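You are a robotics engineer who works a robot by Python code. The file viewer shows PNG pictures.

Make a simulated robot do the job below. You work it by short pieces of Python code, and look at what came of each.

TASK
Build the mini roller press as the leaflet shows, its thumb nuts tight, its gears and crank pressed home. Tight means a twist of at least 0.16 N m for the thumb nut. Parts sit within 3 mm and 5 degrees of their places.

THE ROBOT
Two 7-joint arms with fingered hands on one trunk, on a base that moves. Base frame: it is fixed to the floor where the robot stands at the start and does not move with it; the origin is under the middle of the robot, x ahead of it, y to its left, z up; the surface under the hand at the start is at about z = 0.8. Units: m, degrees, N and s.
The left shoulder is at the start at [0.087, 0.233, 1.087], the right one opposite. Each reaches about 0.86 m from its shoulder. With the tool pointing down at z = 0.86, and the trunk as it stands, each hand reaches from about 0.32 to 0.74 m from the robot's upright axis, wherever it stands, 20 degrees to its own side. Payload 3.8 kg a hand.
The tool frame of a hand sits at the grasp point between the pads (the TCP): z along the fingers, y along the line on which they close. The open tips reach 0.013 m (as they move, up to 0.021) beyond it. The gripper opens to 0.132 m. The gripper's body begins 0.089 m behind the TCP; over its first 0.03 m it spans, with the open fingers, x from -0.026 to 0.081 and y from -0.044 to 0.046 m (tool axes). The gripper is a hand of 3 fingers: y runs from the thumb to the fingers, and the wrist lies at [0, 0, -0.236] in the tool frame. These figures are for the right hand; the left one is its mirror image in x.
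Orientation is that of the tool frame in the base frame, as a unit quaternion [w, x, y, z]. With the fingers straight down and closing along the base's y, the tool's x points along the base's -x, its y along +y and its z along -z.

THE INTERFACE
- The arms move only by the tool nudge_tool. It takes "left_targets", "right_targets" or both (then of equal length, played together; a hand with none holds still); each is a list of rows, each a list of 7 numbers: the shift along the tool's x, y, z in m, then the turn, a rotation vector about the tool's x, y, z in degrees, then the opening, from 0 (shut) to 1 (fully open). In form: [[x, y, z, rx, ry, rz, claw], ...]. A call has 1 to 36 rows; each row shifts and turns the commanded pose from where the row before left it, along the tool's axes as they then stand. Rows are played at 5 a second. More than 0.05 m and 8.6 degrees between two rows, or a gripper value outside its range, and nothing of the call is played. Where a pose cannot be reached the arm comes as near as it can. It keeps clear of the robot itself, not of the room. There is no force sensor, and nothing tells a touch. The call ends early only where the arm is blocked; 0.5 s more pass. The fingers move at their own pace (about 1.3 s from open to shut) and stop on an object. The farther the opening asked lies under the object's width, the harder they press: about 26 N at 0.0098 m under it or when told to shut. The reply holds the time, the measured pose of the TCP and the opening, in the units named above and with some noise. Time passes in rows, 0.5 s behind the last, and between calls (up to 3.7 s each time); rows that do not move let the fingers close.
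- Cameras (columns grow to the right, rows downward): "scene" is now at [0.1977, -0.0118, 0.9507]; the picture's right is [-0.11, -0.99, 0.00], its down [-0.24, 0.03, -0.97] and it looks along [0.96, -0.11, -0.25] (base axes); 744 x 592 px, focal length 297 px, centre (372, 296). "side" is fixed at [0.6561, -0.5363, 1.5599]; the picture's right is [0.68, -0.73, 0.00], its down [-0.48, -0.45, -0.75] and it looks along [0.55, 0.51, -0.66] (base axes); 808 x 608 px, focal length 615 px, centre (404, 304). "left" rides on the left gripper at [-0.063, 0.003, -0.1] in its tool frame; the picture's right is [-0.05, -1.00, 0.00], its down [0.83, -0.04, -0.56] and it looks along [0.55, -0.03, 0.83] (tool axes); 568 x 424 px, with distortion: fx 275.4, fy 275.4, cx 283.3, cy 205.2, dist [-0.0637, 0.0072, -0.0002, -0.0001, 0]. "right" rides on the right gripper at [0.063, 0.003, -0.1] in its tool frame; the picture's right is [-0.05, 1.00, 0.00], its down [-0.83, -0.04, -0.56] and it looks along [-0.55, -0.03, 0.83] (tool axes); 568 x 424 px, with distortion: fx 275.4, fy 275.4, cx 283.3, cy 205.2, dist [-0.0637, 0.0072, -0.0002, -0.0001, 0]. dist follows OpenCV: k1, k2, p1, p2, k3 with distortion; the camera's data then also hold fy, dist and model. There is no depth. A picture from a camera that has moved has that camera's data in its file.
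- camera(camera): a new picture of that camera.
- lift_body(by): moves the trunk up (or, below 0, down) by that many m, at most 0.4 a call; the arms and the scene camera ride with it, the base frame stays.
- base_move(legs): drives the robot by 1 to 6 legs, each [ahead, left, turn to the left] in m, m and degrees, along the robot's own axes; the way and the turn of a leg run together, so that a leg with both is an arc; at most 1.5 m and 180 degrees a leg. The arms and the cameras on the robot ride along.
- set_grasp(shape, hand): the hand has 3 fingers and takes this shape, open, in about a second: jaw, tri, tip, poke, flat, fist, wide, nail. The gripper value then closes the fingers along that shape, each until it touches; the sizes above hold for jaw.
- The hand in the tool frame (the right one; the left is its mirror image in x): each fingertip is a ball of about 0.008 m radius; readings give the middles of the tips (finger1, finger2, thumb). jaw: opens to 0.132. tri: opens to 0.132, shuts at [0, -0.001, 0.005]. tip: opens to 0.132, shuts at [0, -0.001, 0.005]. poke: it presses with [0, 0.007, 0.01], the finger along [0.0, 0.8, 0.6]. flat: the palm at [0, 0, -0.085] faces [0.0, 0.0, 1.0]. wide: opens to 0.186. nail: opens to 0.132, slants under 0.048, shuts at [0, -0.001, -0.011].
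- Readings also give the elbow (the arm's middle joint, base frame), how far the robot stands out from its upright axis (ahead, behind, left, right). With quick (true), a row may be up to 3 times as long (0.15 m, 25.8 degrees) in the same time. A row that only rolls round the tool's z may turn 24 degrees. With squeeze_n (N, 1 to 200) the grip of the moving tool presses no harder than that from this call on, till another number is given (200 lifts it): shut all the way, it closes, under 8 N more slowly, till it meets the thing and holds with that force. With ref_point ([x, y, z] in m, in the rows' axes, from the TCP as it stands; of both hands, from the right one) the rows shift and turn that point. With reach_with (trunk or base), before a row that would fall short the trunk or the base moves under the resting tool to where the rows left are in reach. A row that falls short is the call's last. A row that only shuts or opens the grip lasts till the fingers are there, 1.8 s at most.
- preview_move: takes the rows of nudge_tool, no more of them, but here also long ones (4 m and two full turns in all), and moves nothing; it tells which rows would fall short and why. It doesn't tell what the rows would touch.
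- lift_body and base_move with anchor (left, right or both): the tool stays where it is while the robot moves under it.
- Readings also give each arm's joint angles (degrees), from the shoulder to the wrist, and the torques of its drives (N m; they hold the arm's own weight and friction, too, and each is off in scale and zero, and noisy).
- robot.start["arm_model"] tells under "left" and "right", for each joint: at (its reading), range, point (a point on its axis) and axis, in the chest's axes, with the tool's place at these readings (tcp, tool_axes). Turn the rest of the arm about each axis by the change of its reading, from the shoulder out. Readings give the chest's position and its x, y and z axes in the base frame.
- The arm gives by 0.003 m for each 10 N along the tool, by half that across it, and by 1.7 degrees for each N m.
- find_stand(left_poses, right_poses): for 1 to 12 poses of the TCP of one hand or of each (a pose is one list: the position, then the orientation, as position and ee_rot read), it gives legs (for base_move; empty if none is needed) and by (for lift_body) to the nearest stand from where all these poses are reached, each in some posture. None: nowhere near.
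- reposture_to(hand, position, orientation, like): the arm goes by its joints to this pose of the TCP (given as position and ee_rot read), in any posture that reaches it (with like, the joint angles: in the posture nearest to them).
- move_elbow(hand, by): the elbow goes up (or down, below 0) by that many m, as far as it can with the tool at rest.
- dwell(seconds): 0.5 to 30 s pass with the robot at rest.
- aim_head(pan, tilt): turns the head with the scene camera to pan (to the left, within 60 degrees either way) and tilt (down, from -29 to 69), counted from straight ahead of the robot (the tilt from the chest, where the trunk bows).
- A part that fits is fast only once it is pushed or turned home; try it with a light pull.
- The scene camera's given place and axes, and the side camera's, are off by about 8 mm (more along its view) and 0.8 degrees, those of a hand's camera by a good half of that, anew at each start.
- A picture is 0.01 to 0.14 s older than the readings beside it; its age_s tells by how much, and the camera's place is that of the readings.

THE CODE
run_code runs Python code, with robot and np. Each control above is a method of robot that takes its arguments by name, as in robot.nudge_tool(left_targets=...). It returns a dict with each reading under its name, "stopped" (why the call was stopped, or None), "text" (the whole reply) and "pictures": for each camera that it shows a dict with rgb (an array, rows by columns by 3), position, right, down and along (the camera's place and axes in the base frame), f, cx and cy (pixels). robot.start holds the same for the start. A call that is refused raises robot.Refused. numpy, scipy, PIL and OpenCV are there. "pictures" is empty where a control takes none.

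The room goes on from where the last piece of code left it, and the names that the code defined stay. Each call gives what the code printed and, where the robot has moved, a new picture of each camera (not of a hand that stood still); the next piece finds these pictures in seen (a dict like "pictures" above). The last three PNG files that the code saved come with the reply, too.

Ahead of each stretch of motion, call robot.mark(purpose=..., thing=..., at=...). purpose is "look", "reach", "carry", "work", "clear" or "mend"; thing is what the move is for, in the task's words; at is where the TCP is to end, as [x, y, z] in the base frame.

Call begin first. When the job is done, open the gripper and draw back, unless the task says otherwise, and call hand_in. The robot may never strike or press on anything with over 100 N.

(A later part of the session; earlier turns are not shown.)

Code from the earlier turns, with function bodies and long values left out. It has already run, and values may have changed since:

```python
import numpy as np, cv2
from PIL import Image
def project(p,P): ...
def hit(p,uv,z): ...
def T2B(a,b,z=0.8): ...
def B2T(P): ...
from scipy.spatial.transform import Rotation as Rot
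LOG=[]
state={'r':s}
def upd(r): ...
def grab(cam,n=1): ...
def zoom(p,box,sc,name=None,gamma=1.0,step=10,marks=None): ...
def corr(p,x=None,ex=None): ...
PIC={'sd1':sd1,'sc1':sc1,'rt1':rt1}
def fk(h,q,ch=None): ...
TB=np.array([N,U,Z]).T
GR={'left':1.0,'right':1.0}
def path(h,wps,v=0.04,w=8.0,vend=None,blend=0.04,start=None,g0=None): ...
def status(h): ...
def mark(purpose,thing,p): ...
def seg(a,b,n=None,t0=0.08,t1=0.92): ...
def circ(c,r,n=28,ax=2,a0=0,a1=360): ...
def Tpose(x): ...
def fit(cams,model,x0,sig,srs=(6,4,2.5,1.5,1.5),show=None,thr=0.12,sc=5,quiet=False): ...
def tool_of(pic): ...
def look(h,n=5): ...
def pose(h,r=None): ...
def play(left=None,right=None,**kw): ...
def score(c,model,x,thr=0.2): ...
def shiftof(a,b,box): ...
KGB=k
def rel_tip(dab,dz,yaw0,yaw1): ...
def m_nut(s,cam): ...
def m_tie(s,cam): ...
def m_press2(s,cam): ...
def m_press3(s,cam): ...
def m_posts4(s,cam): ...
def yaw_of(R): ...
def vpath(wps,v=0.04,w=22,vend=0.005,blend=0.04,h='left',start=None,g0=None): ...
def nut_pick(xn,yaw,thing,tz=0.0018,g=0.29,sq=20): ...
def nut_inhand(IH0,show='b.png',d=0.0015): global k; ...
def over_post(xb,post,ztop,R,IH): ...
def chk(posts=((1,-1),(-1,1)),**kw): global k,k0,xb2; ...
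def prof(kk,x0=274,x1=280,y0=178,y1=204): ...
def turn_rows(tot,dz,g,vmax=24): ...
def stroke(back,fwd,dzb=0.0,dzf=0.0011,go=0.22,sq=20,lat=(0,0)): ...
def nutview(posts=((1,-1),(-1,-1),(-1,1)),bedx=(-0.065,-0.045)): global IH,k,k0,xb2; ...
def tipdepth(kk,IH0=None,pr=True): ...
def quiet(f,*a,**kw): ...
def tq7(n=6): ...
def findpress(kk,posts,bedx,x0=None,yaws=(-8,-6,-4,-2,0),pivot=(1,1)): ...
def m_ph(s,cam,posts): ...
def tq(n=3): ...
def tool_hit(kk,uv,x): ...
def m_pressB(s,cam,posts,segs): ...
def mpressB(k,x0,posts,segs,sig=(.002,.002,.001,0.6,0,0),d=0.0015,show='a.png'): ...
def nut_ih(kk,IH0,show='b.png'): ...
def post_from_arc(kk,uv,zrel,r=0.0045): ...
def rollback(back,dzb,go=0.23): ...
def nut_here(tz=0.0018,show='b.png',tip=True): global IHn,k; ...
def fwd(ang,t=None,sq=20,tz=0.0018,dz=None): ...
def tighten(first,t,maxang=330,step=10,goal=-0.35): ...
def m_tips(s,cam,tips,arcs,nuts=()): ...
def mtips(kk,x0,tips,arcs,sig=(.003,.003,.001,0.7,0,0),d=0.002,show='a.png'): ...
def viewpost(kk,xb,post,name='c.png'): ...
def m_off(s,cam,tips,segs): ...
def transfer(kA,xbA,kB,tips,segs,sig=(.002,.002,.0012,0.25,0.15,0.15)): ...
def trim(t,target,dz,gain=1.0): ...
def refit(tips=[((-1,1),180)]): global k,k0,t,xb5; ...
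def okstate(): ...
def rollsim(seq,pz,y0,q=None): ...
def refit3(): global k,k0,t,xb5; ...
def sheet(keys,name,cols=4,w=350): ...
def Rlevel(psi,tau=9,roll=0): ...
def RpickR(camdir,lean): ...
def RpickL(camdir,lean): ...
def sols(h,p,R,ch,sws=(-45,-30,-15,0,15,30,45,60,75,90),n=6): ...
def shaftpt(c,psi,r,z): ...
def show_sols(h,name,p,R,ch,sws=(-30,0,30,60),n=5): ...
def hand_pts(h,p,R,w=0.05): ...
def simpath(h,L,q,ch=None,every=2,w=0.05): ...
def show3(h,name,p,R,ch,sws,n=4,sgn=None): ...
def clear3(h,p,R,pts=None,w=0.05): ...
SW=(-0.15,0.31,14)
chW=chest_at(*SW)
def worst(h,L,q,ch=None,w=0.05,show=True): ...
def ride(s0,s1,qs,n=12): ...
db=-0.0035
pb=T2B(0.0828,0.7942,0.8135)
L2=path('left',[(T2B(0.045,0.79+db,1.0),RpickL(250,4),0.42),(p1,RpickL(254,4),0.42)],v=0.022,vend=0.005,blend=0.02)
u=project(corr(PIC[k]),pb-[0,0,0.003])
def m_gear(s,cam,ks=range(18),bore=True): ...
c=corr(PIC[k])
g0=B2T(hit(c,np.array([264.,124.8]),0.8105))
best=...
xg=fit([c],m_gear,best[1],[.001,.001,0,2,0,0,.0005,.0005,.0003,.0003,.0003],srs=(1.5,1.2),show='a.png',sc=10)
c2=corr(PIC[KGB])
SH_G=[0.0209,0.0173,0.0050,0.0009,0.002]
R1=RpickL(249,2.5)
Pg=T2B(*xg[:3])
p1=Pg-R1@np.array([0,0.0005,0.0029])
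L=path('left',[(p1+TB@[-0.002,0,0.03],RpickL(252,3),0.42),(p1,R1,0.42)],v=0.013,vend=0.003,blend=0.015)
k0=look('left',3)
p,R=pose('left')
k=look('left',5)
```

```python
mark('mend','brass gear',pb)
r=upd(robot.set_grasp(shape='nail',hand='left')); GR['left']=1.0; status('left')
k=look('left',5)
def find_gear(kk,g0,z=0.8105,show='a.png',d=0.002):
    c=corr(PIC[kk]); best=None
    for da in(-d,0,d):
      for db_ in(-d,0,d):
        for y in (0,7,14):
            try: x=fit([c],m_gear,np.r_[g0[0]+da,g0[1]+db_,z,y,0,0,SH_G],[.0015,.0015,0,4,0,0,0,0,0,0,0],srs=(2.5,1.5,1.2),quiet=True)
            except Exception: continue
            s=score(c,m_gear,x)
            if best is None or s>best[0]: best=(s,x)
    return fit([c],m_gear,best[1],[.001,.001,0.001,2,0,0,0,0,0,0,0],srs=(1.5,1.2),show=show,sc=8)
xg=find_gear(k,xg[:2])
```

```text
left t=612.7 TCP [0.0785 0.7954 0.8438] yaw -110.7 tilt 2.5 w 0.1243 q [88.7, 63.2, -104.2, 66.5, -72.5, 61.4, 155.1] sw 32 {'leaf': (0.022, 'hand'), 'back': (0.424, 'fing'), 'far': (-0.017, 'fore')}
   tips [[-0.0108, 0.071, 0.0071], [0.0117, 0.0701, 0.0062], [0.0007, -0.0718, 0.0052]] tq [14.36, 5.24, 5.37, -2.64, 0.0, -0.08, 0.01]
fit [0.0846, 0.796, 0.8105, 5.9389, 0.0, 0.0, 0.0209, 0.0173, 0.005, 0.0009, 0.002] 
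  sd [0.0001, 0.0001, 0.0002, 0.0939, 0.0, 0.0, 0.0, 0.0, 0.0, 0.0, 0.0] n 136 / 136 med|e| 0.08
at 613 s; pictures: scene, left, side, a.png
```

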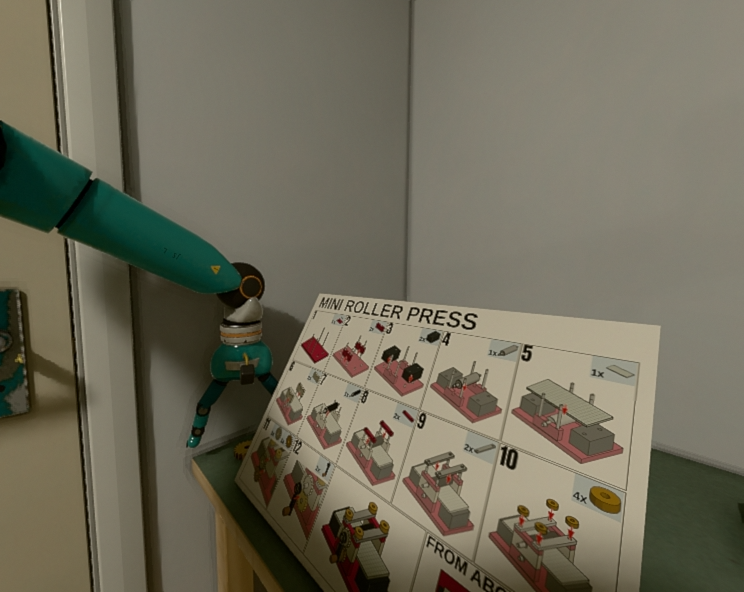

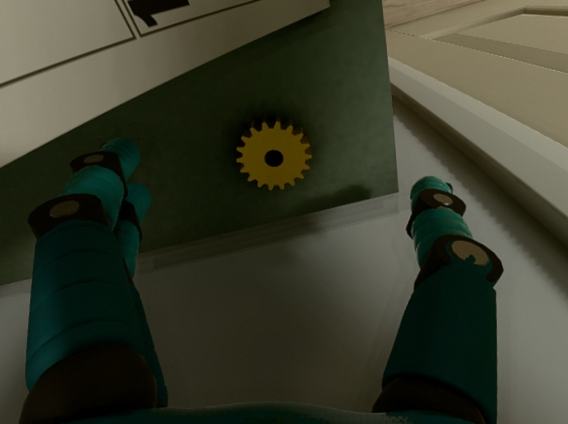

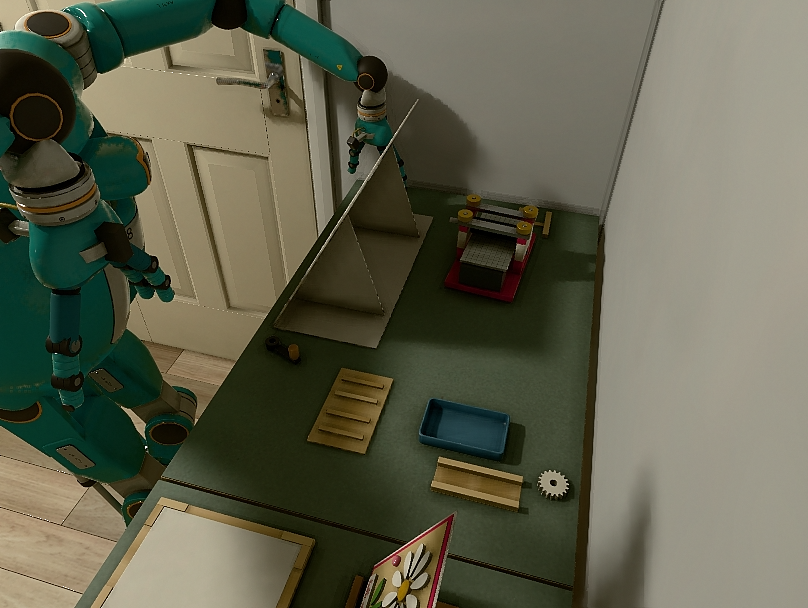

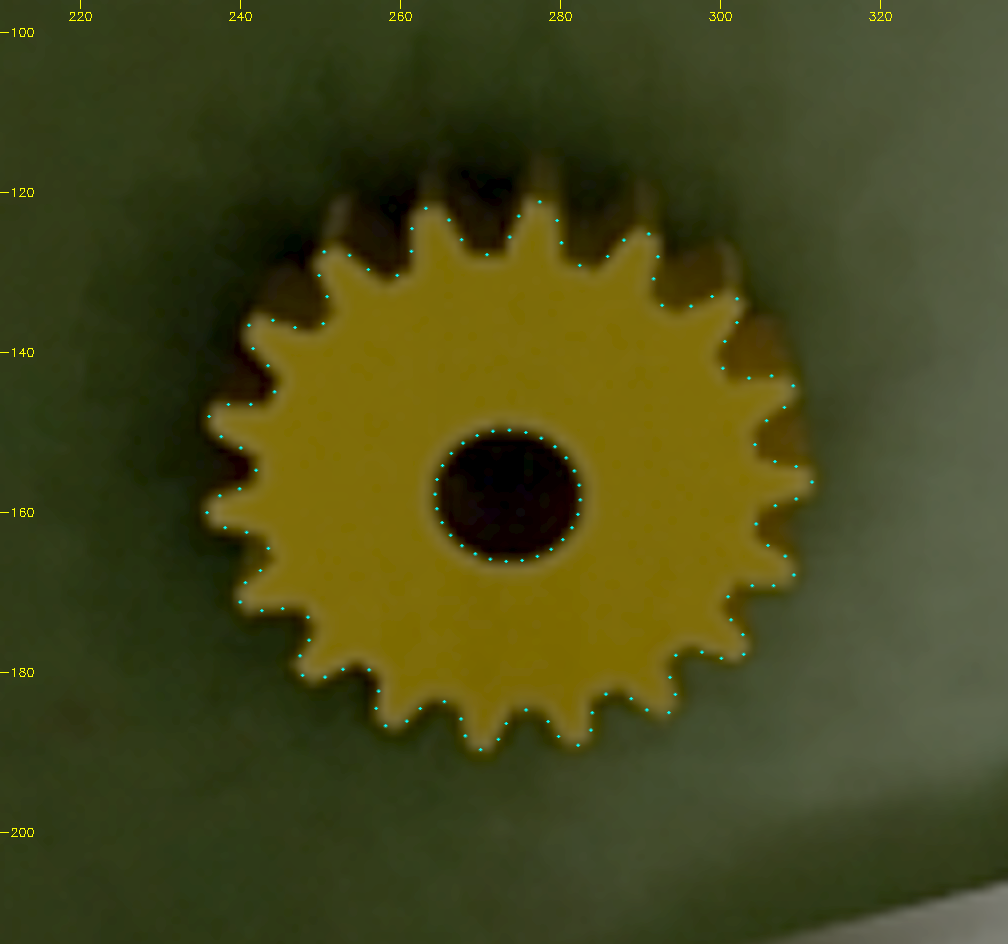

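```python
seen_=set()
for r_ in LOG:
    if isinstance(r_,dict) and r_.get('left_shape')=='nail':
        key=(r_['left_width'],tuple(map(tuple,r_['left_fingertips'])))
        if key in seen_: continue
        seen_.add(key); print(r_['time'],r_['left_width'],r_['left_fingertips'],'z %.4f'%r_['left_position'][2],'j2 tq',r_['left_joint torques'][1])
```

```text
131.0 0.131 [[-0.0122, 0.0724, 0.0055], [0.0113, 0.073, 0.005], [0.0001, -0.0747, 0.0042]] z 0.8299 j2 tq 3.84
132.5 0.0953 [[-0.0122, 0.0549, 0.0053], [0.0126, 0.0549, 0.0048], [0.0001, -0.0577, 0.0044]] z 0.8298 j2 tq 4.22
133.9 0.0924 [[-0.0112, 0.054, 0.005], [0.0122, 0.054, 0.0052], [-0.0002, -0.0546, 0.0032]] z 0.8135 j2 tq 4.14
135.4 0.0862 [[-0.0123, 0.0509, 0.0046], [0.0118, 0.0505, 0.0045], [-0.0004, -0.0521, 0.004]] z 0.8133 j2 tq 3.66
137.2 0.0829 [[-0.0116, 0.0499, 0.0046], [0.0122, 0.05, 0.0054], [0.0001, -0.0496, 0.0042]] z 0.8131 j2 tq 4.39
139.3 0.0718 [[-0.0125, 0.0452, 0.0051], [0.0119, 0.0456, 0.0052], [0.0001, -0.043, 0.004]] z 0.8183 j2 tq 4.62
141.4 0.047 [[-0.0123, 0.0306, -0.0115], [0.012, 0.03, -0.011], [-0.0003, -0.033, -0.0108]] z 0.8300 j2 tq 3.88
144.5 0.132 [[-0.012, 0.0738, 0.0057], [0.0117, 0.0747, 0.0053], [-0.0001, -0.0752, 0.0048]] z 0.8204 j2 tq 3.86
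146.8 0.132 [[-0.0122, 0.0765, 0.0046], [0.0118, 0.077, 0.0033], [-0.0001, -0.0752, 0.0048]] z 0.8190 j2 tq 4.72
148.9 0.132 [[-0.0117, 0.0788, 0.0036], [0.0114, 0.0782, 0.0038], [-0.0001, -0.0752, 0.0048]] z 0.8170 j2 tq 6.95
151.4 0.1316 [[-0.0117, 0.0745, 0.0043], [0.0121, 0.0743, 0.0049], [-0.0001, -0.0752, 0.0048]] z 0.8462 j2 tq 5.73
154.2 0.1318 [[-0.0117, 0.0745, 0.0043], [0.0121, 0.0743, 0.0049], [-0.0001, -0.0752, 0.0048]] z 0.8616 j2 tq 4.7
156.9 0.1313 [[-0.0117, 0.0745, 0.0043], [0.0121, 0.0743, 0.0049], [-0.0001, -0.0752, 0.0048]] z 0.8684 j2 tq 3.17
160.2 0.0986 [[-0.0119, 0.0574, 0.0053], [0.012, 0.0576, 0.0049], [0.0, -0.0592, 0.0045]] z 0.8176 j2 tq 4.92
161.9 0.0851 [[-0.0119, 0.0523, 0.0049], [0.0119, 0.0514, 0.0051], [-0.0004, -0.0488, 0.0041]] z 0.8141 j2 tq 5.73
163.1 0.0845 [[-0.0128, 0.0501, 0.0053], [0.0119, 0.0514, 0.0051], [0.0, -0.0495, 0.0037]] z 0.8299 j2 tq 4.97
165.3 0.0844 [[-0.0128, 0.0501, 0.0053], [0.0119, 0.0514, 0.0051], [0.0, -0.0495, 0.0037]] z 0.8548 j2 tq 4.09
167.6 0.0934 [[-0.0118, 0.0547, 0.0044], [0.0118, 0.0551, 0.0055], [0.0007, -0.0555, 0.0036]] z 0.8154 j2 tq 4.82
169.3 0.0844 [[-0.0121, 0.0506, 0.0046], [0.0117, 0.0503, 0.0042], [0.0, -0.05, 0.004]] z 0.8144 j2 tq 3.97
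172.0 0.0841 [[-0.0121, 0.0506, 0.0046], [0.0117, 0.0503, 0.0042], [0.0, -0.05, 0.004]] z 0.9406 j2 tq 1.26
176.6 0.0945 [[-0.012, 0.0554, 0.0053], [0.0121, 0.0557, 0.0052], [0.0001, -0.056, 0.0043]] z 0.8681 j2 tq 2.63
178.3 0.0951 [[-0.012, 0.0554, 0.0053], [0.0121, 0.0557, 0.0052], [0.0001, -0.056, 0.0043]] z 0.9445 j2 tq 1.5
291.2 0.1315 [[-0.0123, 0.0732, 0.0047], [0.0127, 0.073, 0.0051], [-0.0002, -0.0748, 0.0038]] z 0.8387 j2 tq 9.76
293.9 0.0317 [[-0.0121, 0.0228, -0.0108], [0.012, 0.0229, -0.0107], [-0.0011, -0.0246, -0.012]] z 0.8128 j2 tq 11.3
295.7 0.0306 [[-0.0121, 0.0228, -0.0108], [0.012, 0.0229, -0.0107], [0.0, -0.0238, -0.0122]] z 0.7975 j2 tq 11.46
296.4 0.0187 [[-0.0111, 0.0163, -0.0106], [0.0118, 0.0161, -0.0107], [0.001, -0.0186, -0.0119]] z 0.7977 j2 tq 11.03
297.3 0.0088 [[-0.0125, 0.0114, -0.0108], [0.012, 0.0105, -0.0115], [0.0007, -0.0148, -0.0123]] z 0.8136 j2 tq 11.25
299.6 0.0292 [[-0.0124, 0.0217, -0.0107], [0.0121, 0.0222, -0.0111], [-0.0004, -0.0236, -0.0118]] z 0.7971 j2 tq 9.66
300.2 0.0182 [[-0.012, 0.0166, -0.0111], [0.0122, 0.0164, -0.0109], [-0.0003, -0.0194, -0.0115]] z 0.7971 j2 tq 10.01
300.9 0.0166 [[-0.0122, 0.0155, -0.0113], [0.0122, 0.0151, -0.0113], [0.0, -0.0169, -0.0136]] z 0.7955 j2 tq 9.75
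301.7 0.0151 [[-0.0125, 0.0138, -0.0109], [0.0117, 0.015, -0.0108], [0.0, -0.0169, -0.0136]] z 0.8137 j2 tq 11.06
304.8 0.0143 [[-0.0125, 0.0138, -0.0109], [0.0122, 0.0142, -0.0114], [0.0003, -0.017, -0.0114]] z 0.9226 j2 tq 8.06
305.7 0.0145 [[-0.0125, 0.0138, -0.0109], [0.0122, 0.0142, -0.0114], [0.0003, -0.017, -0.0114]] z 0.9159 j2 tq 8.48
307.5 0.013 [[-0.0125, 0.0138, -0.0109], [0.0122, 0.0142, -0.0114], [0.0003, -0.017, -0.0114]] z 0.9038 j2 tq 6.05
312.2 0.0385 [[-0.0125, 0.0281, -0.0107], [0.0119, 0.0271, -0.0102], [-0.0002, -0.0285, -0.0126]] z 0.9649 j2 tq 8.0
315.6 0.0819 [[-0.0118, 0.0499, 0.0049], [0.0122, 0.0502, 0.0046], [0.0004, -0.0511, 0.0046]] z 0.8496 j2 tq 7.97
317.1 0.0809 [[-0.012, 0.0482, 0.0051], [0.0122, 0.0502, 0.0046], [0.0004, -0.0511, 0.0046]] z 0.8258 j2 tq 5.55
318.6 0.0875 [[-0.0118, 0.0539, 0.0055], [0.0122, 0.0502, 0.0046], [0.0004, -0.0511, 0.0046]] z 0.8269 j2 tq 4.96
320.5 0.0838 [[-0.0123, 0.0501, 0.0051], [0.0122, 0.0502, 0.0046], [0.0004, -0.0511, 0.0046]] z 0.8383 j2 tq 8.22
322.3 0.0299 [[-0.0114, 0.0217, -0.011], [0.0112, 0.0222, -0.0111], [0.0002, -0.0239, -0.0124]] z 0.8120 j2 tq 7.79
323.8 0.0284 [[-0.0114, 0.0217, -0.011], [0.0112, 0.0222, -0.0111], [0.0008, -0.0232, -0.0128]] z 0.7965 j2 tq 8.18
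324.5 0.0191 [[-0.0113, 0.0155, -0.0106], [0.012, 0.0163, -0.0106], [-0.0003, -0.0186, -0.0119]] z 0.7956 j2 tq 7.77
325.1 0.0165 [[-0.0117, 0.0151, -0.0119], [0.0121, 0.0143, -0.0121], [-0.0004, -0.0177, -0.0128]] z 0.7960 j2 tq 8.51
326.5 0.0126 [[-0.0124, 0.014, -0.0109], [0.0127, 0.014, -0.0111], [0.0006, -0.0175, -0.0115]] z 0.8128 j2 tq 9.21
329.4 0.0117 [[-0.0121, 0.0148, -0.0097], [0.0111, 0.0137, -0.01], [0.0006, -0.0175, -0.0115]] z 0.9257 j2 tq 11.09
333.0 0.0116 [[-0.0121, 0.0148, -0.0097], [0.0111, 0.0137, -0.01], [0.0006, -0.0175, -0.0115]] z 0.8997 j2 tq 10.5
334.9 0.0936 [[-0.0123, 0.0469, 0.0047], [0.0119, 0.047, 0.0044], [0.0002, -0.0477, 0.0038]] z 0.9647 j2 tq 9.83
612.7 0.1243 [[-0.0108, 0.071, 0.0071], [0.0117, 0.0701, 0.0062], [0.0007, -0.0718, 0.0052]] z 0.8438 j2 tq 5.24
at 613 s; pictures: none, as the robot has not moved
```

```python
R1=RpickL(249,1.5); Pg=T2B(*xg[:3]); p1=Pg-R1@np.array([0,-0.0003,-0.0142]); print(B2T(p1))
p,R=pose('left')
L=[(p,R,0.34)]+path('left',[(p1+[0,0,0.025],R1,0.34),(p1,R1,0.34)],v=0.009,vend=0.003,blend=0.01,g0=0.34)
worst('left',L,np.array(state['r']['left_joint angles']))
play(left=L,squeeze_n=16)
upd(robot.nudge_tool(left_targets=[[0,0,0,0,0,0,0]]*3,squeeze_n=16)); GR['left']=0; status('left')
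k0=look('left',3)
p,R=pose('left'); mark('carry','brass gear',T2B(0.31,0.31,0.797))
play(left=path('left',[(p+TB@[-0.001,0,0.028],R,0)],v=0.007,vend=0.005))
k=look('left',5)
Image.fromarray(np.hstack([zoom(PIC[kk],(205,135,345,265),5,None,gamma=0.6,step=10) for kk in (k0,k)])).save('c.png')
print(shiftof(PIC[k0],PIC[k],(255,185,305,230)))
```

```text
[0.08500059 0.79622652 0.79629096]
8 rows q [  83.   57. -103.   58.  -71.   59.  151.] max|q| [ 89.  63. 104.  66.  72.  62. 155.] sw 33 {'leaf': (0.011, 'cam', 7), 'back': (0.437, 'knuck', 3), 'far': (0.015, 'brk', 2), 'table': (-0.018, 'tip', 7)}
["left joints allow a turn about the tool's z of: [320.0, -20.0]"]
left t=616.5 TCP [0.0826 0.7956 0.7975] yaw -110.7 tilt 1.6 w 0.0433 q [83.3, 58.2, -103.1, 59.3, -71.1, 58.7, 151.7] sw 32 {'leaf': (0.01, 'cam'), 'back': (0.445, 'fing'), 'far': (-0.009, 'fore')}
   tips [[-0.0117, 0.0292, -0.0115], [0.0126, 0.0303, -0.0112], [-0.0004, -0.0321, -0.0119]] tq [12.93, 5.14, 4.28, -2.65, 0.01, -0.18, -0.04]
   err mm [-2.4 -0.6  1.2] deg [-0.31  0.09 -0.34]
left t=617.5 TCP [0.0834 0.7954 0.7972] yaw -110.8 tilt 1.6 w 0.0299 q [83.3, 58.2, -103.1, 59.3, -71.1, 58.7, 151.8] sw 32 {'leaf': (0.009, 'cam'), 'back': (0.446, 'fing'), 'far': (-0.009, 'fore')}
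   tips [[-0.0119, 0.0202, -0.0109], [0.0119, 0.0218, -0.0111], [-0.0004, -0.0271, -0.0121]] tq [13.18, 5.73, 3.52, -2.3, -0.16, 0.23, 0.02]
["left joints allow a turn about the tool's z of: [320.0, -20.0]"]
left t=619.0 TCP [0.0818 0.7954 0.8225] yaw -110.8 tilt 1.6 w 0.0264 q [86.7, 60.3, -105.4, 62.3, -69.9, 59.8, 152.5] sw 33 {'leaf': (0.016, 'hand'), 'back': (0.448, 'fing'), 'far': (-0.017, 'fore')}
   tips [[-0.0119, 0.0202, -0.0109], [0.0116, 0.0196, -0.0113], [-0.0002, -0.0245, -0.0124]] tq [15.36, 6.0, 5.24, -2.72, -0.02, -0.02, 0.0]
   err mm [-2.3  0.6 -2.6] deg [ 0.07 -0.03  0.08]
(0.989, array([-0.987, -0.344]))
at 619 s; pictures: scene, left, side, c.png
```

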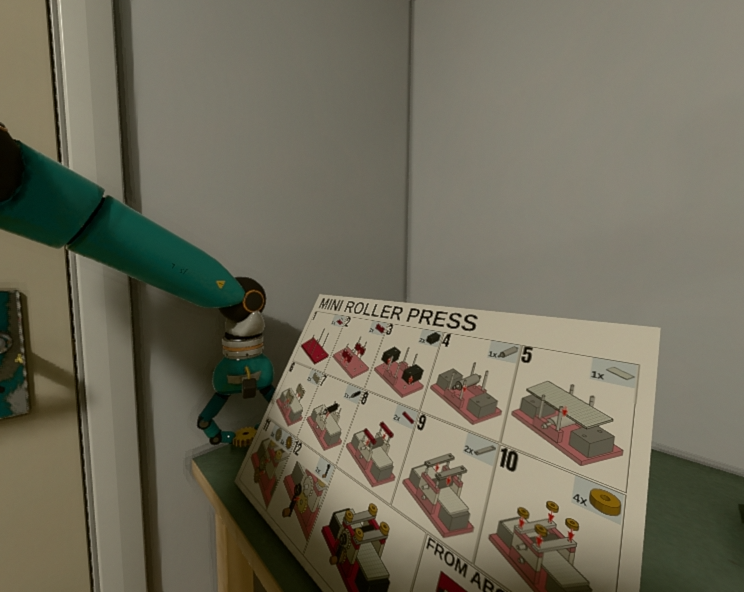

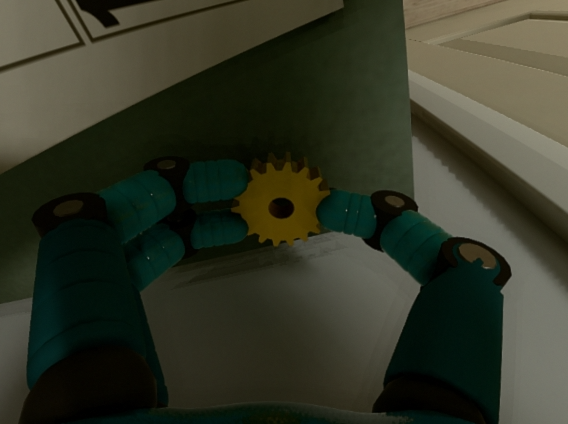

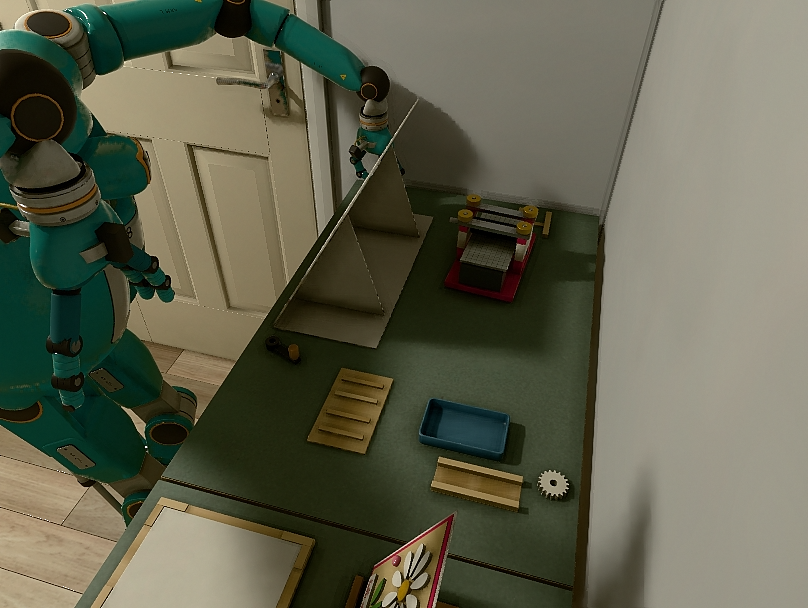

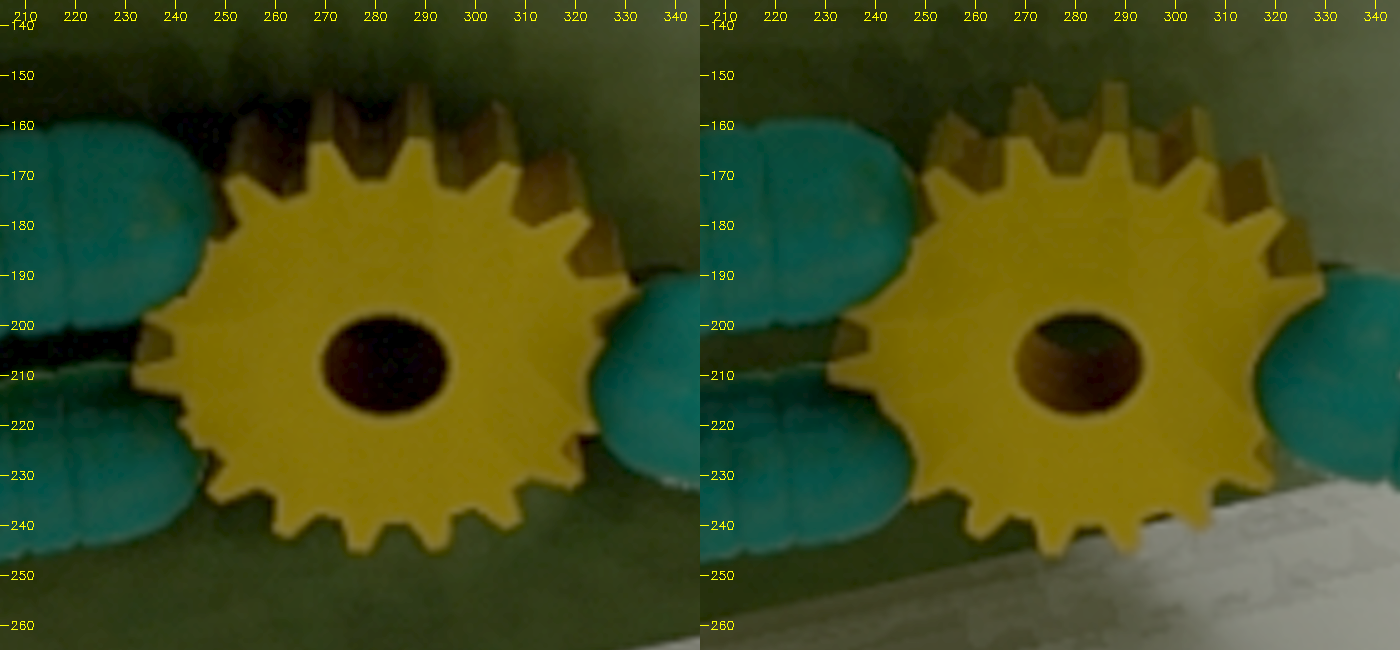

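```python
def gear_ih(kk,t0,M0=None,show='b.png',ks=range(18),d=0.001,yaws=(0,7,14),sig=(.002,.002,.002,4,3,3)):
    p,R=tool_of(PIC[kk]); M0=np.diag([-1.,1,-1]) if M0 is None else M0; c=corr(PIC[kk]); best=None
    # fit in a frame fixed to the tool
    A=TB@np.diag([-1.,1,-1]).T@np.eye(3); Rv=TB@np.diag([-1.,1,-1]); pv=T2B(0.3,0.3,0.9)
    cv=dict(c); cv['position']=pv+Rv@(R.T@(c['position']-p))
    for n in('right','down','along'): cv[n]=Rv@(R.T@np.asarray(c[n]))
    e=Rot.from_matrix(TB.T@Rv@M0).as_euler('ZYX',degrees=True); P0=B2T(pv+Rv@np.array(t0)); mdl=lambda s,c_:m_gear(s,c_,ks)
    for da in(-d,0,d):
      for db_ in(-d,0,d):
        for y in yaws:
            try: x=fit([cv],mdl,np.r_[P0+[da,db_,0],e[0]+y,e[1],e[2],SH_G],list(sig)+[0]*5,srs=(3,2,1.2),quiet=True)
            except Exception: continue
            s=score(cv,mdl,x)
            if best is None or s>best[0]: best=(s,x)
    x=fit([cv],mdl,best[1],list(sig)+[0]*5,srs=(1.5,1.2),show=show,sc=8,quiet=True)
    P,Q=Tpose(x); t=Rv.T@(P-pv); M=Rv.T@Q; n=-M[:,2]
    print('gear in tool',(t*1000).round(1),'axis tilt about y,x %.1f %.1f'%(np.degrees(np.arctan2(n[0],n[2])),-np.degrees(np.arctan2(n[1],n[2]))),'score',best[0]); return t,M
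GI=gear_ih(k,(0,-0.001,-0.014))
p,R=pose('left'); pr=T2B(0.11,0.44,1.125)
L=path('left',[(T2B(0.072,0.7965,0.90),RpickL(254,4),0),(T2B(0.04,0.785,1.0),RpickL(246,3),0),(T2B(0.03,0.68,1.115),RpickL(205,1.5),0),(pr,RpickL(120,1.5),0)],v=0.025,w=8,vend=0.008,blend=0.03)
q=worst('left',L,np.array(state['r']['left_joint angles']),w=0.05)
ride((-0.289,0.221,21.3),SW,{'left':q},4)
```

```text
gear in tool [ -0.1  -1.3 -12.2] axis tilt about y,x -0.1 0.4 score 88
26 rows q [118.  48. -84.  89. -64.  89.  74.] max|q| [119.  80. 107.  97.  73.  89. 162.] sw 17 {'leaf': (0.016, 'knuck', 3), 'back': (0.42, 'knuck', 25), 'far': (0.017, 'brk', 0), 'table': (0.023, 'tip', 0)}
[-0.29  0.22 21.3 ] leg 0.357 ([0.11, 0.44, 1.12], (0.064, 'tip'), (0.149, 'elbow'), [-0.12, 0.63, 1.34])
[-0.24  0.25 18.87] leg 0.335 ([0.16, 0.45, 1.12], (0.048, 'tip'), (0.125, 'elbow'), [-0.06, 0.66, 1.34])
[-0.2   0.28 16.43] leg 0.318 ([0.22, 0.47, 1.12], (0.047, 'tip'), (0.121, 'elbow'), [0.0, 0.68, 1.34])
[-0.15  0.31 14.  ] leg 0.308 ([0.27, 0.48, 1.12], (0.069, 'tip'), (0.102, 'elbow'), [0.07, 0.7, 1.34])
at 619 s; pictures: b.png
```

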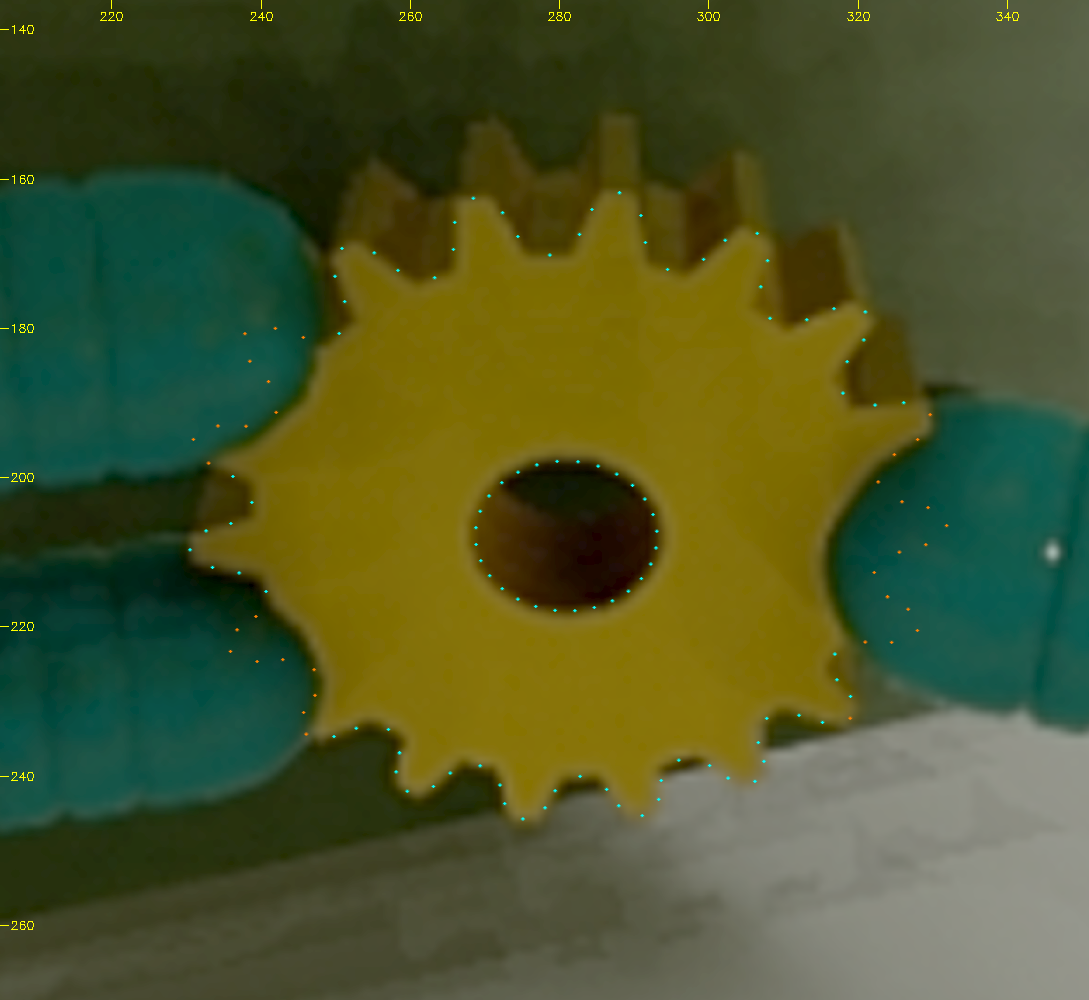

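```python
r=upd(robot.dwell(seconds=1.5)); k0=k; k=look('left',5); print(shiftof(PIC[k0],PIC[k],(255,185,305,230)),r['left_fingertips'],r['left_width'])
GI=gear_ih(k,GI[0],GI[1],yaws=(0,),d=0.0005,show=None)
sc=grab('scene',5); zoom(sc,(190,400,290,470),12,'c.png',gamma=0.55,step=10)
```

```text
(1.0, array([-0.009, -0.007])) [[-0.0119, 0.0202, -0.0109], [0.0116, 0.0196, -0.0113], [-0.0002, -0.0245, -0.0124]] 0.0264
gear in tool [ -0.1  -1.3 -12.2] axis tilt about y,x -0.1 0.5 score 87
at 620 s; pictures: scene, side, c.png
```

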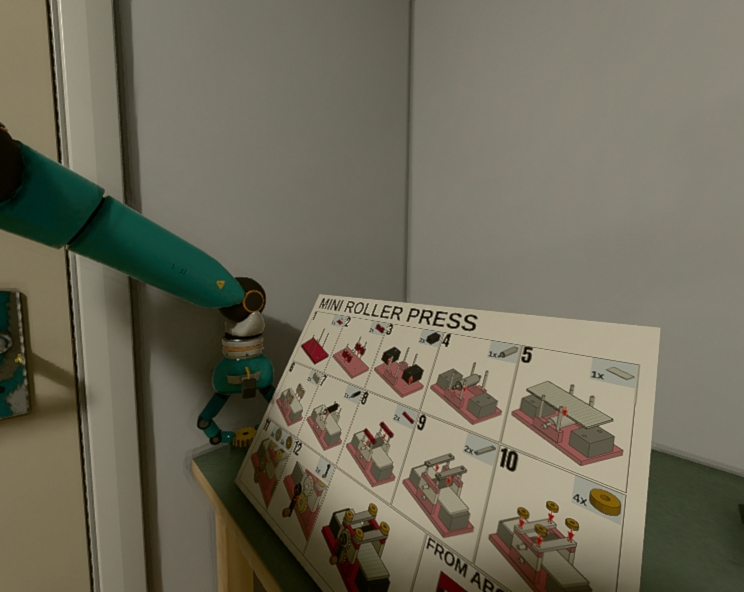

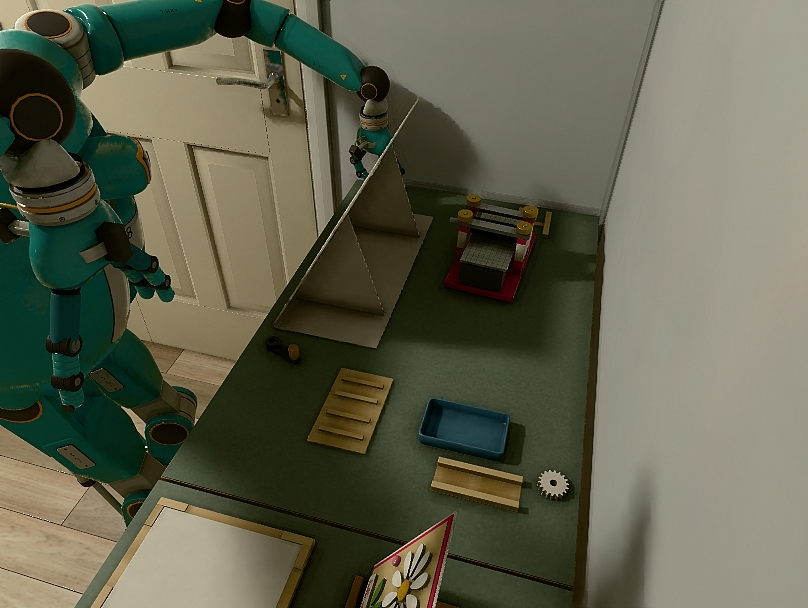

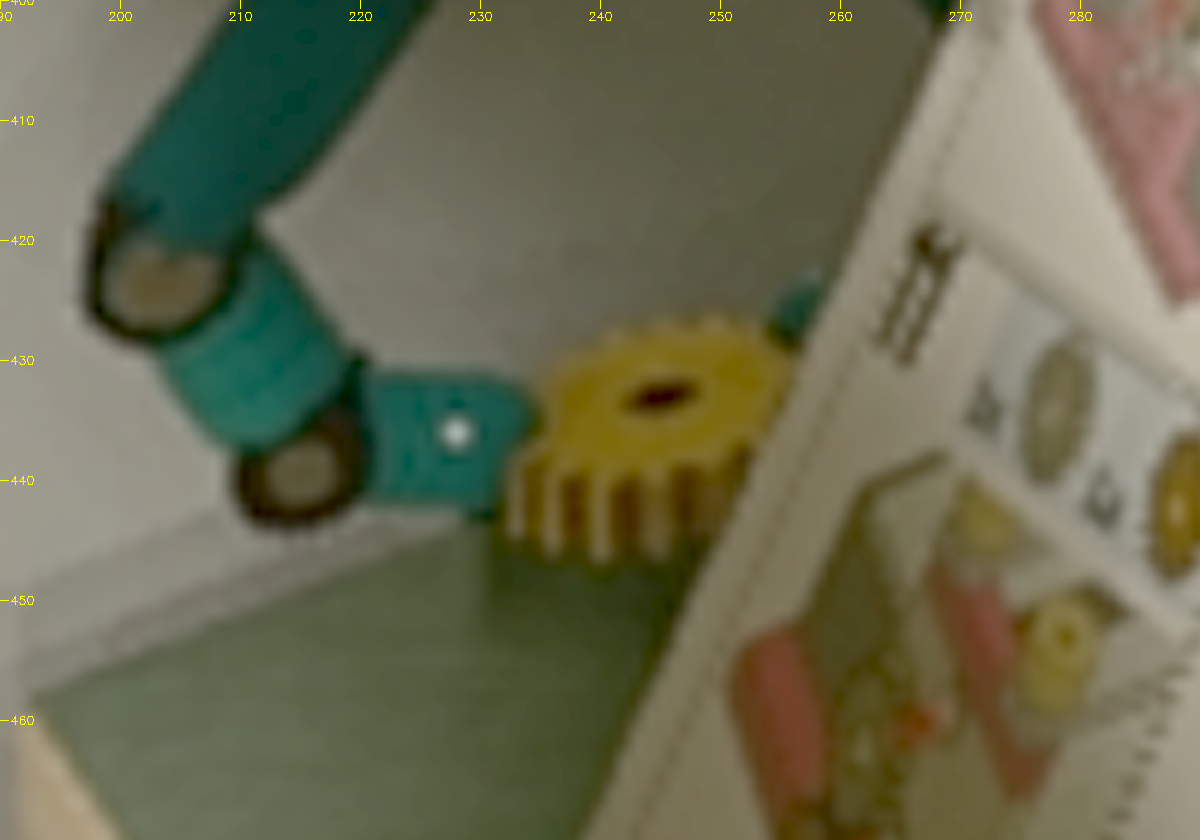

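```python
L=path('left',[(T2B(0.072,0.7965,0.90),RpickL(254,4),0),(T2B(0.052,0.788,1.0),RpickL(246,3),0),(T2B(0.06,0.68,1.115),RpickL(205,1.5),0),(pr,RpickL(120,1.5),0)],v=0.022,w=7.5,vend=0.006,blend=0.03)
worst('left',L,np.array(state['r']['left_joint angles']),w=0.05)
play(left=L)
k0=k; k=look('left',3); print(shiftof(PIC[k0],PIC[k],(260,190,300,226)))
kr=look('right',5); KCR0=kr
u=project(corr(PIC[kr]),T2B(0.08,0.26,0.81)); zoom(PIC[kr],(u[0]-45,u[1]-45,u[0]+45,u[1]+45),10,'c.png',gamma=0.6,step=10)
status('right')
```

```text
29 rows q [118.  48. -84.  89. -64.  90.  74.] max|q| [118.  76. 107.  93.  73.  90. 162.] sw 17 {'leaf': (0.016, 'knuck', 3), 'back': (0.42, 'knuck', 28), 'far': (0.016, 'brk', 0), 'table': (0.021, 'tip', 0)}
["left joints allow a turn about the tool's z of: [250.0, -130.0]"]
left t=626.7 TCP [0.1098 0.4414 1.124 ] yaw 120.2 tilt 1.4 w 0.0258 q [117.6, 48.4, -82.5, 89.7, -64.8, 90.5, 74.8] sw 16 {'leaf': (0.061, 'fing'), 'back': (0.423, 'fing'), 'far': (0.088, 'elbow')}
   tips [[-0.0119, 0.0202, -0.0109], [0.012, 0.0197, -0.0105], [-0.0002, -0.0245, -0.0124]] tq [14.55, 3.91, 6.8, -3.07, 0.02, -0.11, 0.05]
   err mm [-0.2  1.4 -1. ] deg [-0.1  -0.12 -0.19]
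Traceback (most recent call last):
  File "code310", line 4, in <module>
    k0=k; k=look('left',3); print(shiftof(PIC[k0],PIC[k],(260,190,300,226)))
                                  ~~~~~~~^^^^^^^^^^^^^^^^^^^^^^^^^^^^^^^^^^
  File "code153", line 6, in shiftof
    cc,M=cv2.findTransformECC(A[y0:y1,x0:x1],B,M,cv2.MOTION_TRANSLATION,(3,200,1e-6),None,1)
         ~~~~~~~~~~~~~~~~~~~~^^^^^^^^^^^^^^^^^^^^^^^^^^^^^^^^^^^^^^^^^^^^^^^^^^^^^^^^^^^^^^^
cv2.error: OpenCV(4.12.0) /io/opencv/modules/video/src/ecc.cpp:589: error: (-7:Iterations do not converge) The algorithm stopped before its convergence. The correlation is going to be minimized. Images may be uncorrelated or non-overlapped in function 'findTransformECC'
at 627 s; pictures: scene, left, side
```

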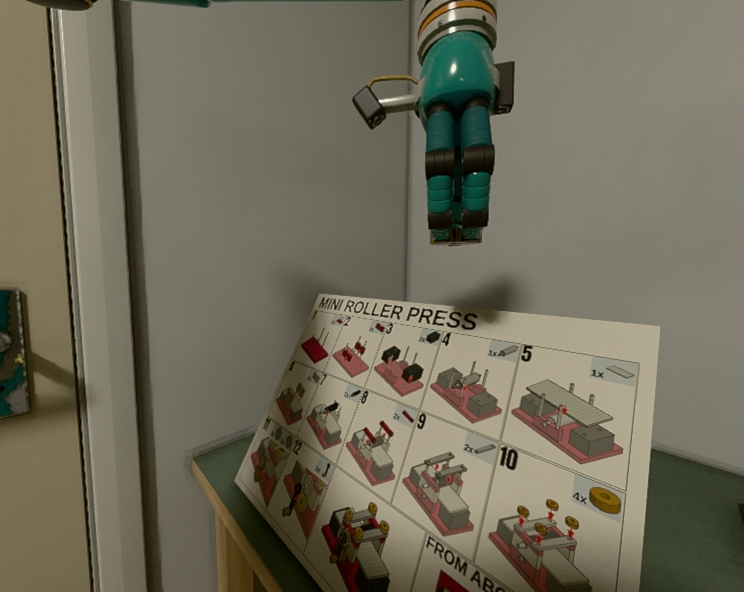

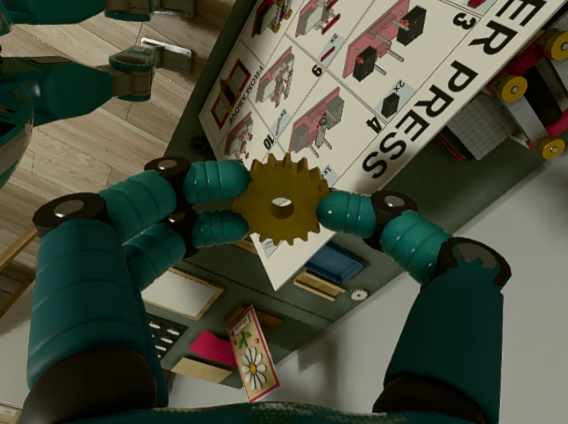

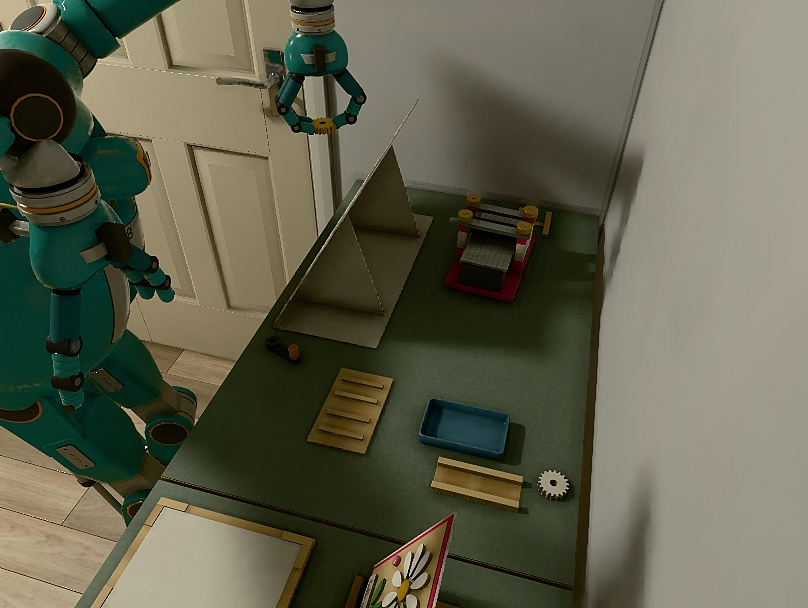

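```python
GI=gear_ih(k,GI[0],GI[1],yaws=(0,),d=0.0005,show=None)
kr=look('right',5); KCR0=kr
u=project(corr(PIC[kr]),T2B(0.08,0.26,0.81)); zoom(PIC[kr],(u[0]-45,u[1]-45,u[0]+45,u[1]+45),10,'c.png',gamma=0.6,step=10)
PC=(0.385,0.50); PSI=258
def seqsim(q):
    st=pose('right'); out=[]
    segs=[('handle',None,[(T2B(0.11,0.20,0.93),RpickR(245,0)),(T2B(0.105,0.25,0.832),RpickR(250,0))]),
          ('lift',None,[(T2B(0.11,0.22,0.89),RpickR(260,0)),(T2B(0.15,0.03,0.90),RpickR(345,0))]),
          ('step',chW,None),
          ('down',chW,[(T2B(0.294,0.082,0.832),RpickR(352,0))]),
          ('white',chW,[(T2B(0.30,0.085,0.89),RpickR(340,0)),(T2B(0.50,0.125,0.88),RpickR(190,4)),(T2B(0.544,0.129,0.797),RpickR(185,4))]),
          ('upper',chW,[(T2B(0.53,0.14,0.87),RpickR(190,10)),(shaftpt(PC,PSI,0.14,0.90),Rlevel(PSI,5)),(shaftpt(PC,PSI,0.06,0.8797),Rlevel(PSI,3))]),
          ('brass',chW,[(shaftpt(PC,PSI,0.15,0.89),Rlevel(PSI,10)),(T2B(0.31,0.31,0.85),RpickR(PSI,10)),(T2B(0.31,0.31,0.797),RpickR(PSI,5))]),
          ('lower',chW,[(T2B(0.32,0.31,0.85),RpickR(PSI,15)),(shaftpt(PC,PSI,0.12,0.86),Rlevel(PSI,10)),(shaftpt(PC,PSI,0.06,0.842),Rlevel(PSI,7))]),
          ('hub',chW,[(shaftpt(PC,PSI,0.15,0.89),Rlevel(PSI,15)),(T2B(0.28,0.05,0.90),RpickR(PSI,10)),(T2B(0.28,0.03,0.8135),RpickR(PSI,0))]),
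          ('crank',chW,[(T2B(0.29,0.07,0.90),RpickR(PSI,15)),(shaftpt(PC,PSI,0.14,0.89),Rlevel(PSI,3)),(shaftpt(PC,PSI,0.09,0.8797),Rlevel(PSI,0))])]
    for name,ch,wp in segs:
        if wp is None: pp,RR,_,_=fk('right',q,ch); st=(pp,RR); print(name,B2T(pp).round(3)); continue
        L=path('right',[(a,b,0.3) for a,b in wp],v=0.03,start=st,g0=0.3); print('%-7s'%name,end=''); q=worst('right',L,q,ch); st=L[-1][:2]
qR=np.array(state['r']['right_joint angles']); seqsim(qR)
print('normal branch'); qn=qR.copy(); qn[4]-=180; qn[5]*=-1; qn[6]+=180; seqsim(qn)
```

```text
gear in tool [ -0.4  -1.4 -12.9] axis tilt about y,x -2.1 0.4 score 54
handle 16 rows q [ 83.  50. -87. 113.  78. -73. -57.] max|q| [103. 118.  87. 136. 121. 100.  57.] sw 9 {'leaf': (0.02, 'brk', 15), 'back': (0.394, 'elbow', 14), 'far': (0.558, 'brk', 15), 'table': (0.018, 'tip', 15)}
lift   15 rows q [ 129.   81. -147.  129.   88.  -45. -172.] max|q| [129.  90. 147. 129.  89.  75. 172.] sw 44 {'leaf': (0.027, 'brk', 0), 'back': (0.354, 'cam', 14), 'far': (0.565, 'brk', 0), 'table': (0.031, 'tip', 0), 'short': (0.016, 14)}
step [0.262 0.073 0.902]
down   5 rows q [ 116.   67. -147.  121.   76.  -33. -172.] max|q| [129.  81. 147. 129.  88.  45. 172.] sw 55 {'leaf': (0.195, 'fore', 4), 'back': (0.208, 'cam', 4), 'far': (0.699, 'upper', 0), 'table': (0.018, 'tip', 4), 'short': (0.025, 4)}
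white  26 rows q [ 81.  38. -94.  29. 108. -66. -76.] max|q| [123.  84. 147. 122. 108.  66. 172.] sw 23 {'leaf': (0.195, 'fore', 0), 'back': (0.005, 'brk', 25), 'far': (0.658, 'knuck', 24), 'table': (-0.018, 'tip', 25), 'short': (0.013, 3)}
upper  24 rows q [ 41.  38. -52.  82. 163. -22. -25.] max|q| [ 88.  60.  97.  93. 164.  69.  76.] sw -23 {'leaf': (0.167, 'knuck', 19), 'back': (0.01, 'brk', 0), 'far': (0.391, 'tip', 23), 'table': (-0.003, 'tip', 0)}
brass  30 rows q [ 75.  46. -83.  98.  76. -68. -85.] max|q| [ 77.  55.  83. 105. 163.  73.  85.] sw 6 {'leaf': (0.082, 'wrist', 27), 'back': (0.11, 'wrist', 15), 'far': (0.406, 'tip', 0), 'table': (-0.018, 'tip', 29)}
lower  29 rows q [  71.   42. -106.   78. -109.  -38.  -84.] max|q| [ 77.  57. 107. 123. 110.  68. 112.] sw 27 {'leaf': (0.023, 'wrist', 8), 'back': (0.16, 'knuck', 28), 'far': (0.391, 'tip', 28), 'table': (-0.004, 'tip', 0)}
hub    31 rows q [  99.   56. -147.  133. -164.   59. -172.] max|q| [109.  73. 147. 144. 164.  64. 172.] sw 61 {'leaf': (0.155, 'fore', 28), 'back': (0.133, 'wrist', 14), 'far': (0.405, 'tip', 0), 'table': (-0.0, 'tip', 30), 'short': (0.161, 30)}
crank  30 rows q [ 170.  -23. -147.  136. -164.   65. -172.] max|q| [170.  61. 147. 144. 164.  95. 172.] sw 124 {'leaf': (0.078, 'fore', 29), 'back': (0.166, 'knuck', 29), 'far': (0.4, 'elbow', 16), 'table': (0.013, 'tip', 0), 'short': (0.341, 29)}
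normal branch
handle 16 rows q [  83.   50.  -87.  113. -102.   73.  123.] max|q| [103. 118.  87. 136. 102. 100. 146.] sw 9 {'leaf': (0.02, 'brk', 15), 'back': (0.394, 'elbow', 14), 'far': (0.558, 'brk', 15), 'table': (0.018, 'tip', 15)}
lift   15 rows q [ 81.  93. -88. 126. -91.  68.  -2.] max|q| [ 87.  93.  88. 127. 102.  75. 123.] sw 20 {'leaf': (0.027, 'brk', 0), 'back': (0.354, 'cam', 14), 'far': (0.565, 'brk', 0), 'table': (0.031, 'tip', 0)}
step [0.266 0.069 0.905]
down   5 rows q [ 76.  82. -92. 116. -97.  62. -16.] max|q| [ 81.  93.  92. 126.  97.  68.  16.] sw 23 {'leaf': (0.215, 'wrist', 4), 'back': (0.208, 'cam', 4), 'far': (0.703, 'upper', 0), 'table': (0.018, 'tip', 4)}
white  26 rows q [ 79.  38. -87.  29. -78.  67. 105.] max|q| [ 85.  85.  92. 117.  97.  69. 117.] sw 17 {'leaf': (0.214, 'upper', 25), 'back': (0.005, 'brk', 25), 'far': (0.658, 'knuck', 24), 'table': (-0.018, 'tip', 25)}
upper  24 rows q [ 42.  38. -53.  82. -15.  22. 154.] max|q| [ 84.  59.  89.  93.  84.  71. 157.] sw -22 {'leaf': (0.167, 'knuck', 19), 'back': (0.01, 'brk', 0), 'far': (0.391, 'tip', 23), 'table': (-0.003, 'tip', 0)}
brass  30 rows q [  77.   47.  -84.   98. -103.   67.   95.] max|q| [ 78.  56.  84. 105. 103.  72. 159.] sw 7 {'leaf': (0.082, 'wrist', 27), 'back': (0.11, 'wrist', 15), 'far': (0.406, 'tip', 0), 'table': (-0.018, 'tip', 29)}
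lower  29 rows q [  62.   43.  -90.   78. -127.  -29.  -76.] max|q| [ 79.  56.  94. 123. 164.  67.  96.] sw 13 {'leaf': (0.023, 'wrist', 8), 'back': (0.16, 'knuck', 28), 'far': (0.391, 'tip', 28), 'table': (-0.004, 'tip', 0), 'short': (0.024, 14)}
hub    31 rows q [  99.   56. -147.  133. -164.   59. -172.] max|q| [109.  73. 147. 144. 164.  64. 172.] sw 61 {'leaf': (0.155, 'fore', 28), 'back': (0.133, 'wrist', 14), 'far': (0.405, 'tip', 0), 'table': (-0.0, 'tip', 30), 'short': (0.161, 30)}
crank  30 rows q [ 170.  -23. -147.  136. -164.   65. -172.] max|q| [170.  61. 147. 144. 164.  95. 172.] sw 124 {'leaf': (0.078, 'fore', 29), 'back': (0.166, 'knuck', 29), 'far': (0.4, 'elbow', 16), 'table': (0.013, 'tip', 0), 'short': (0.341, 29)}
at 627 s; pictures: c.png
```

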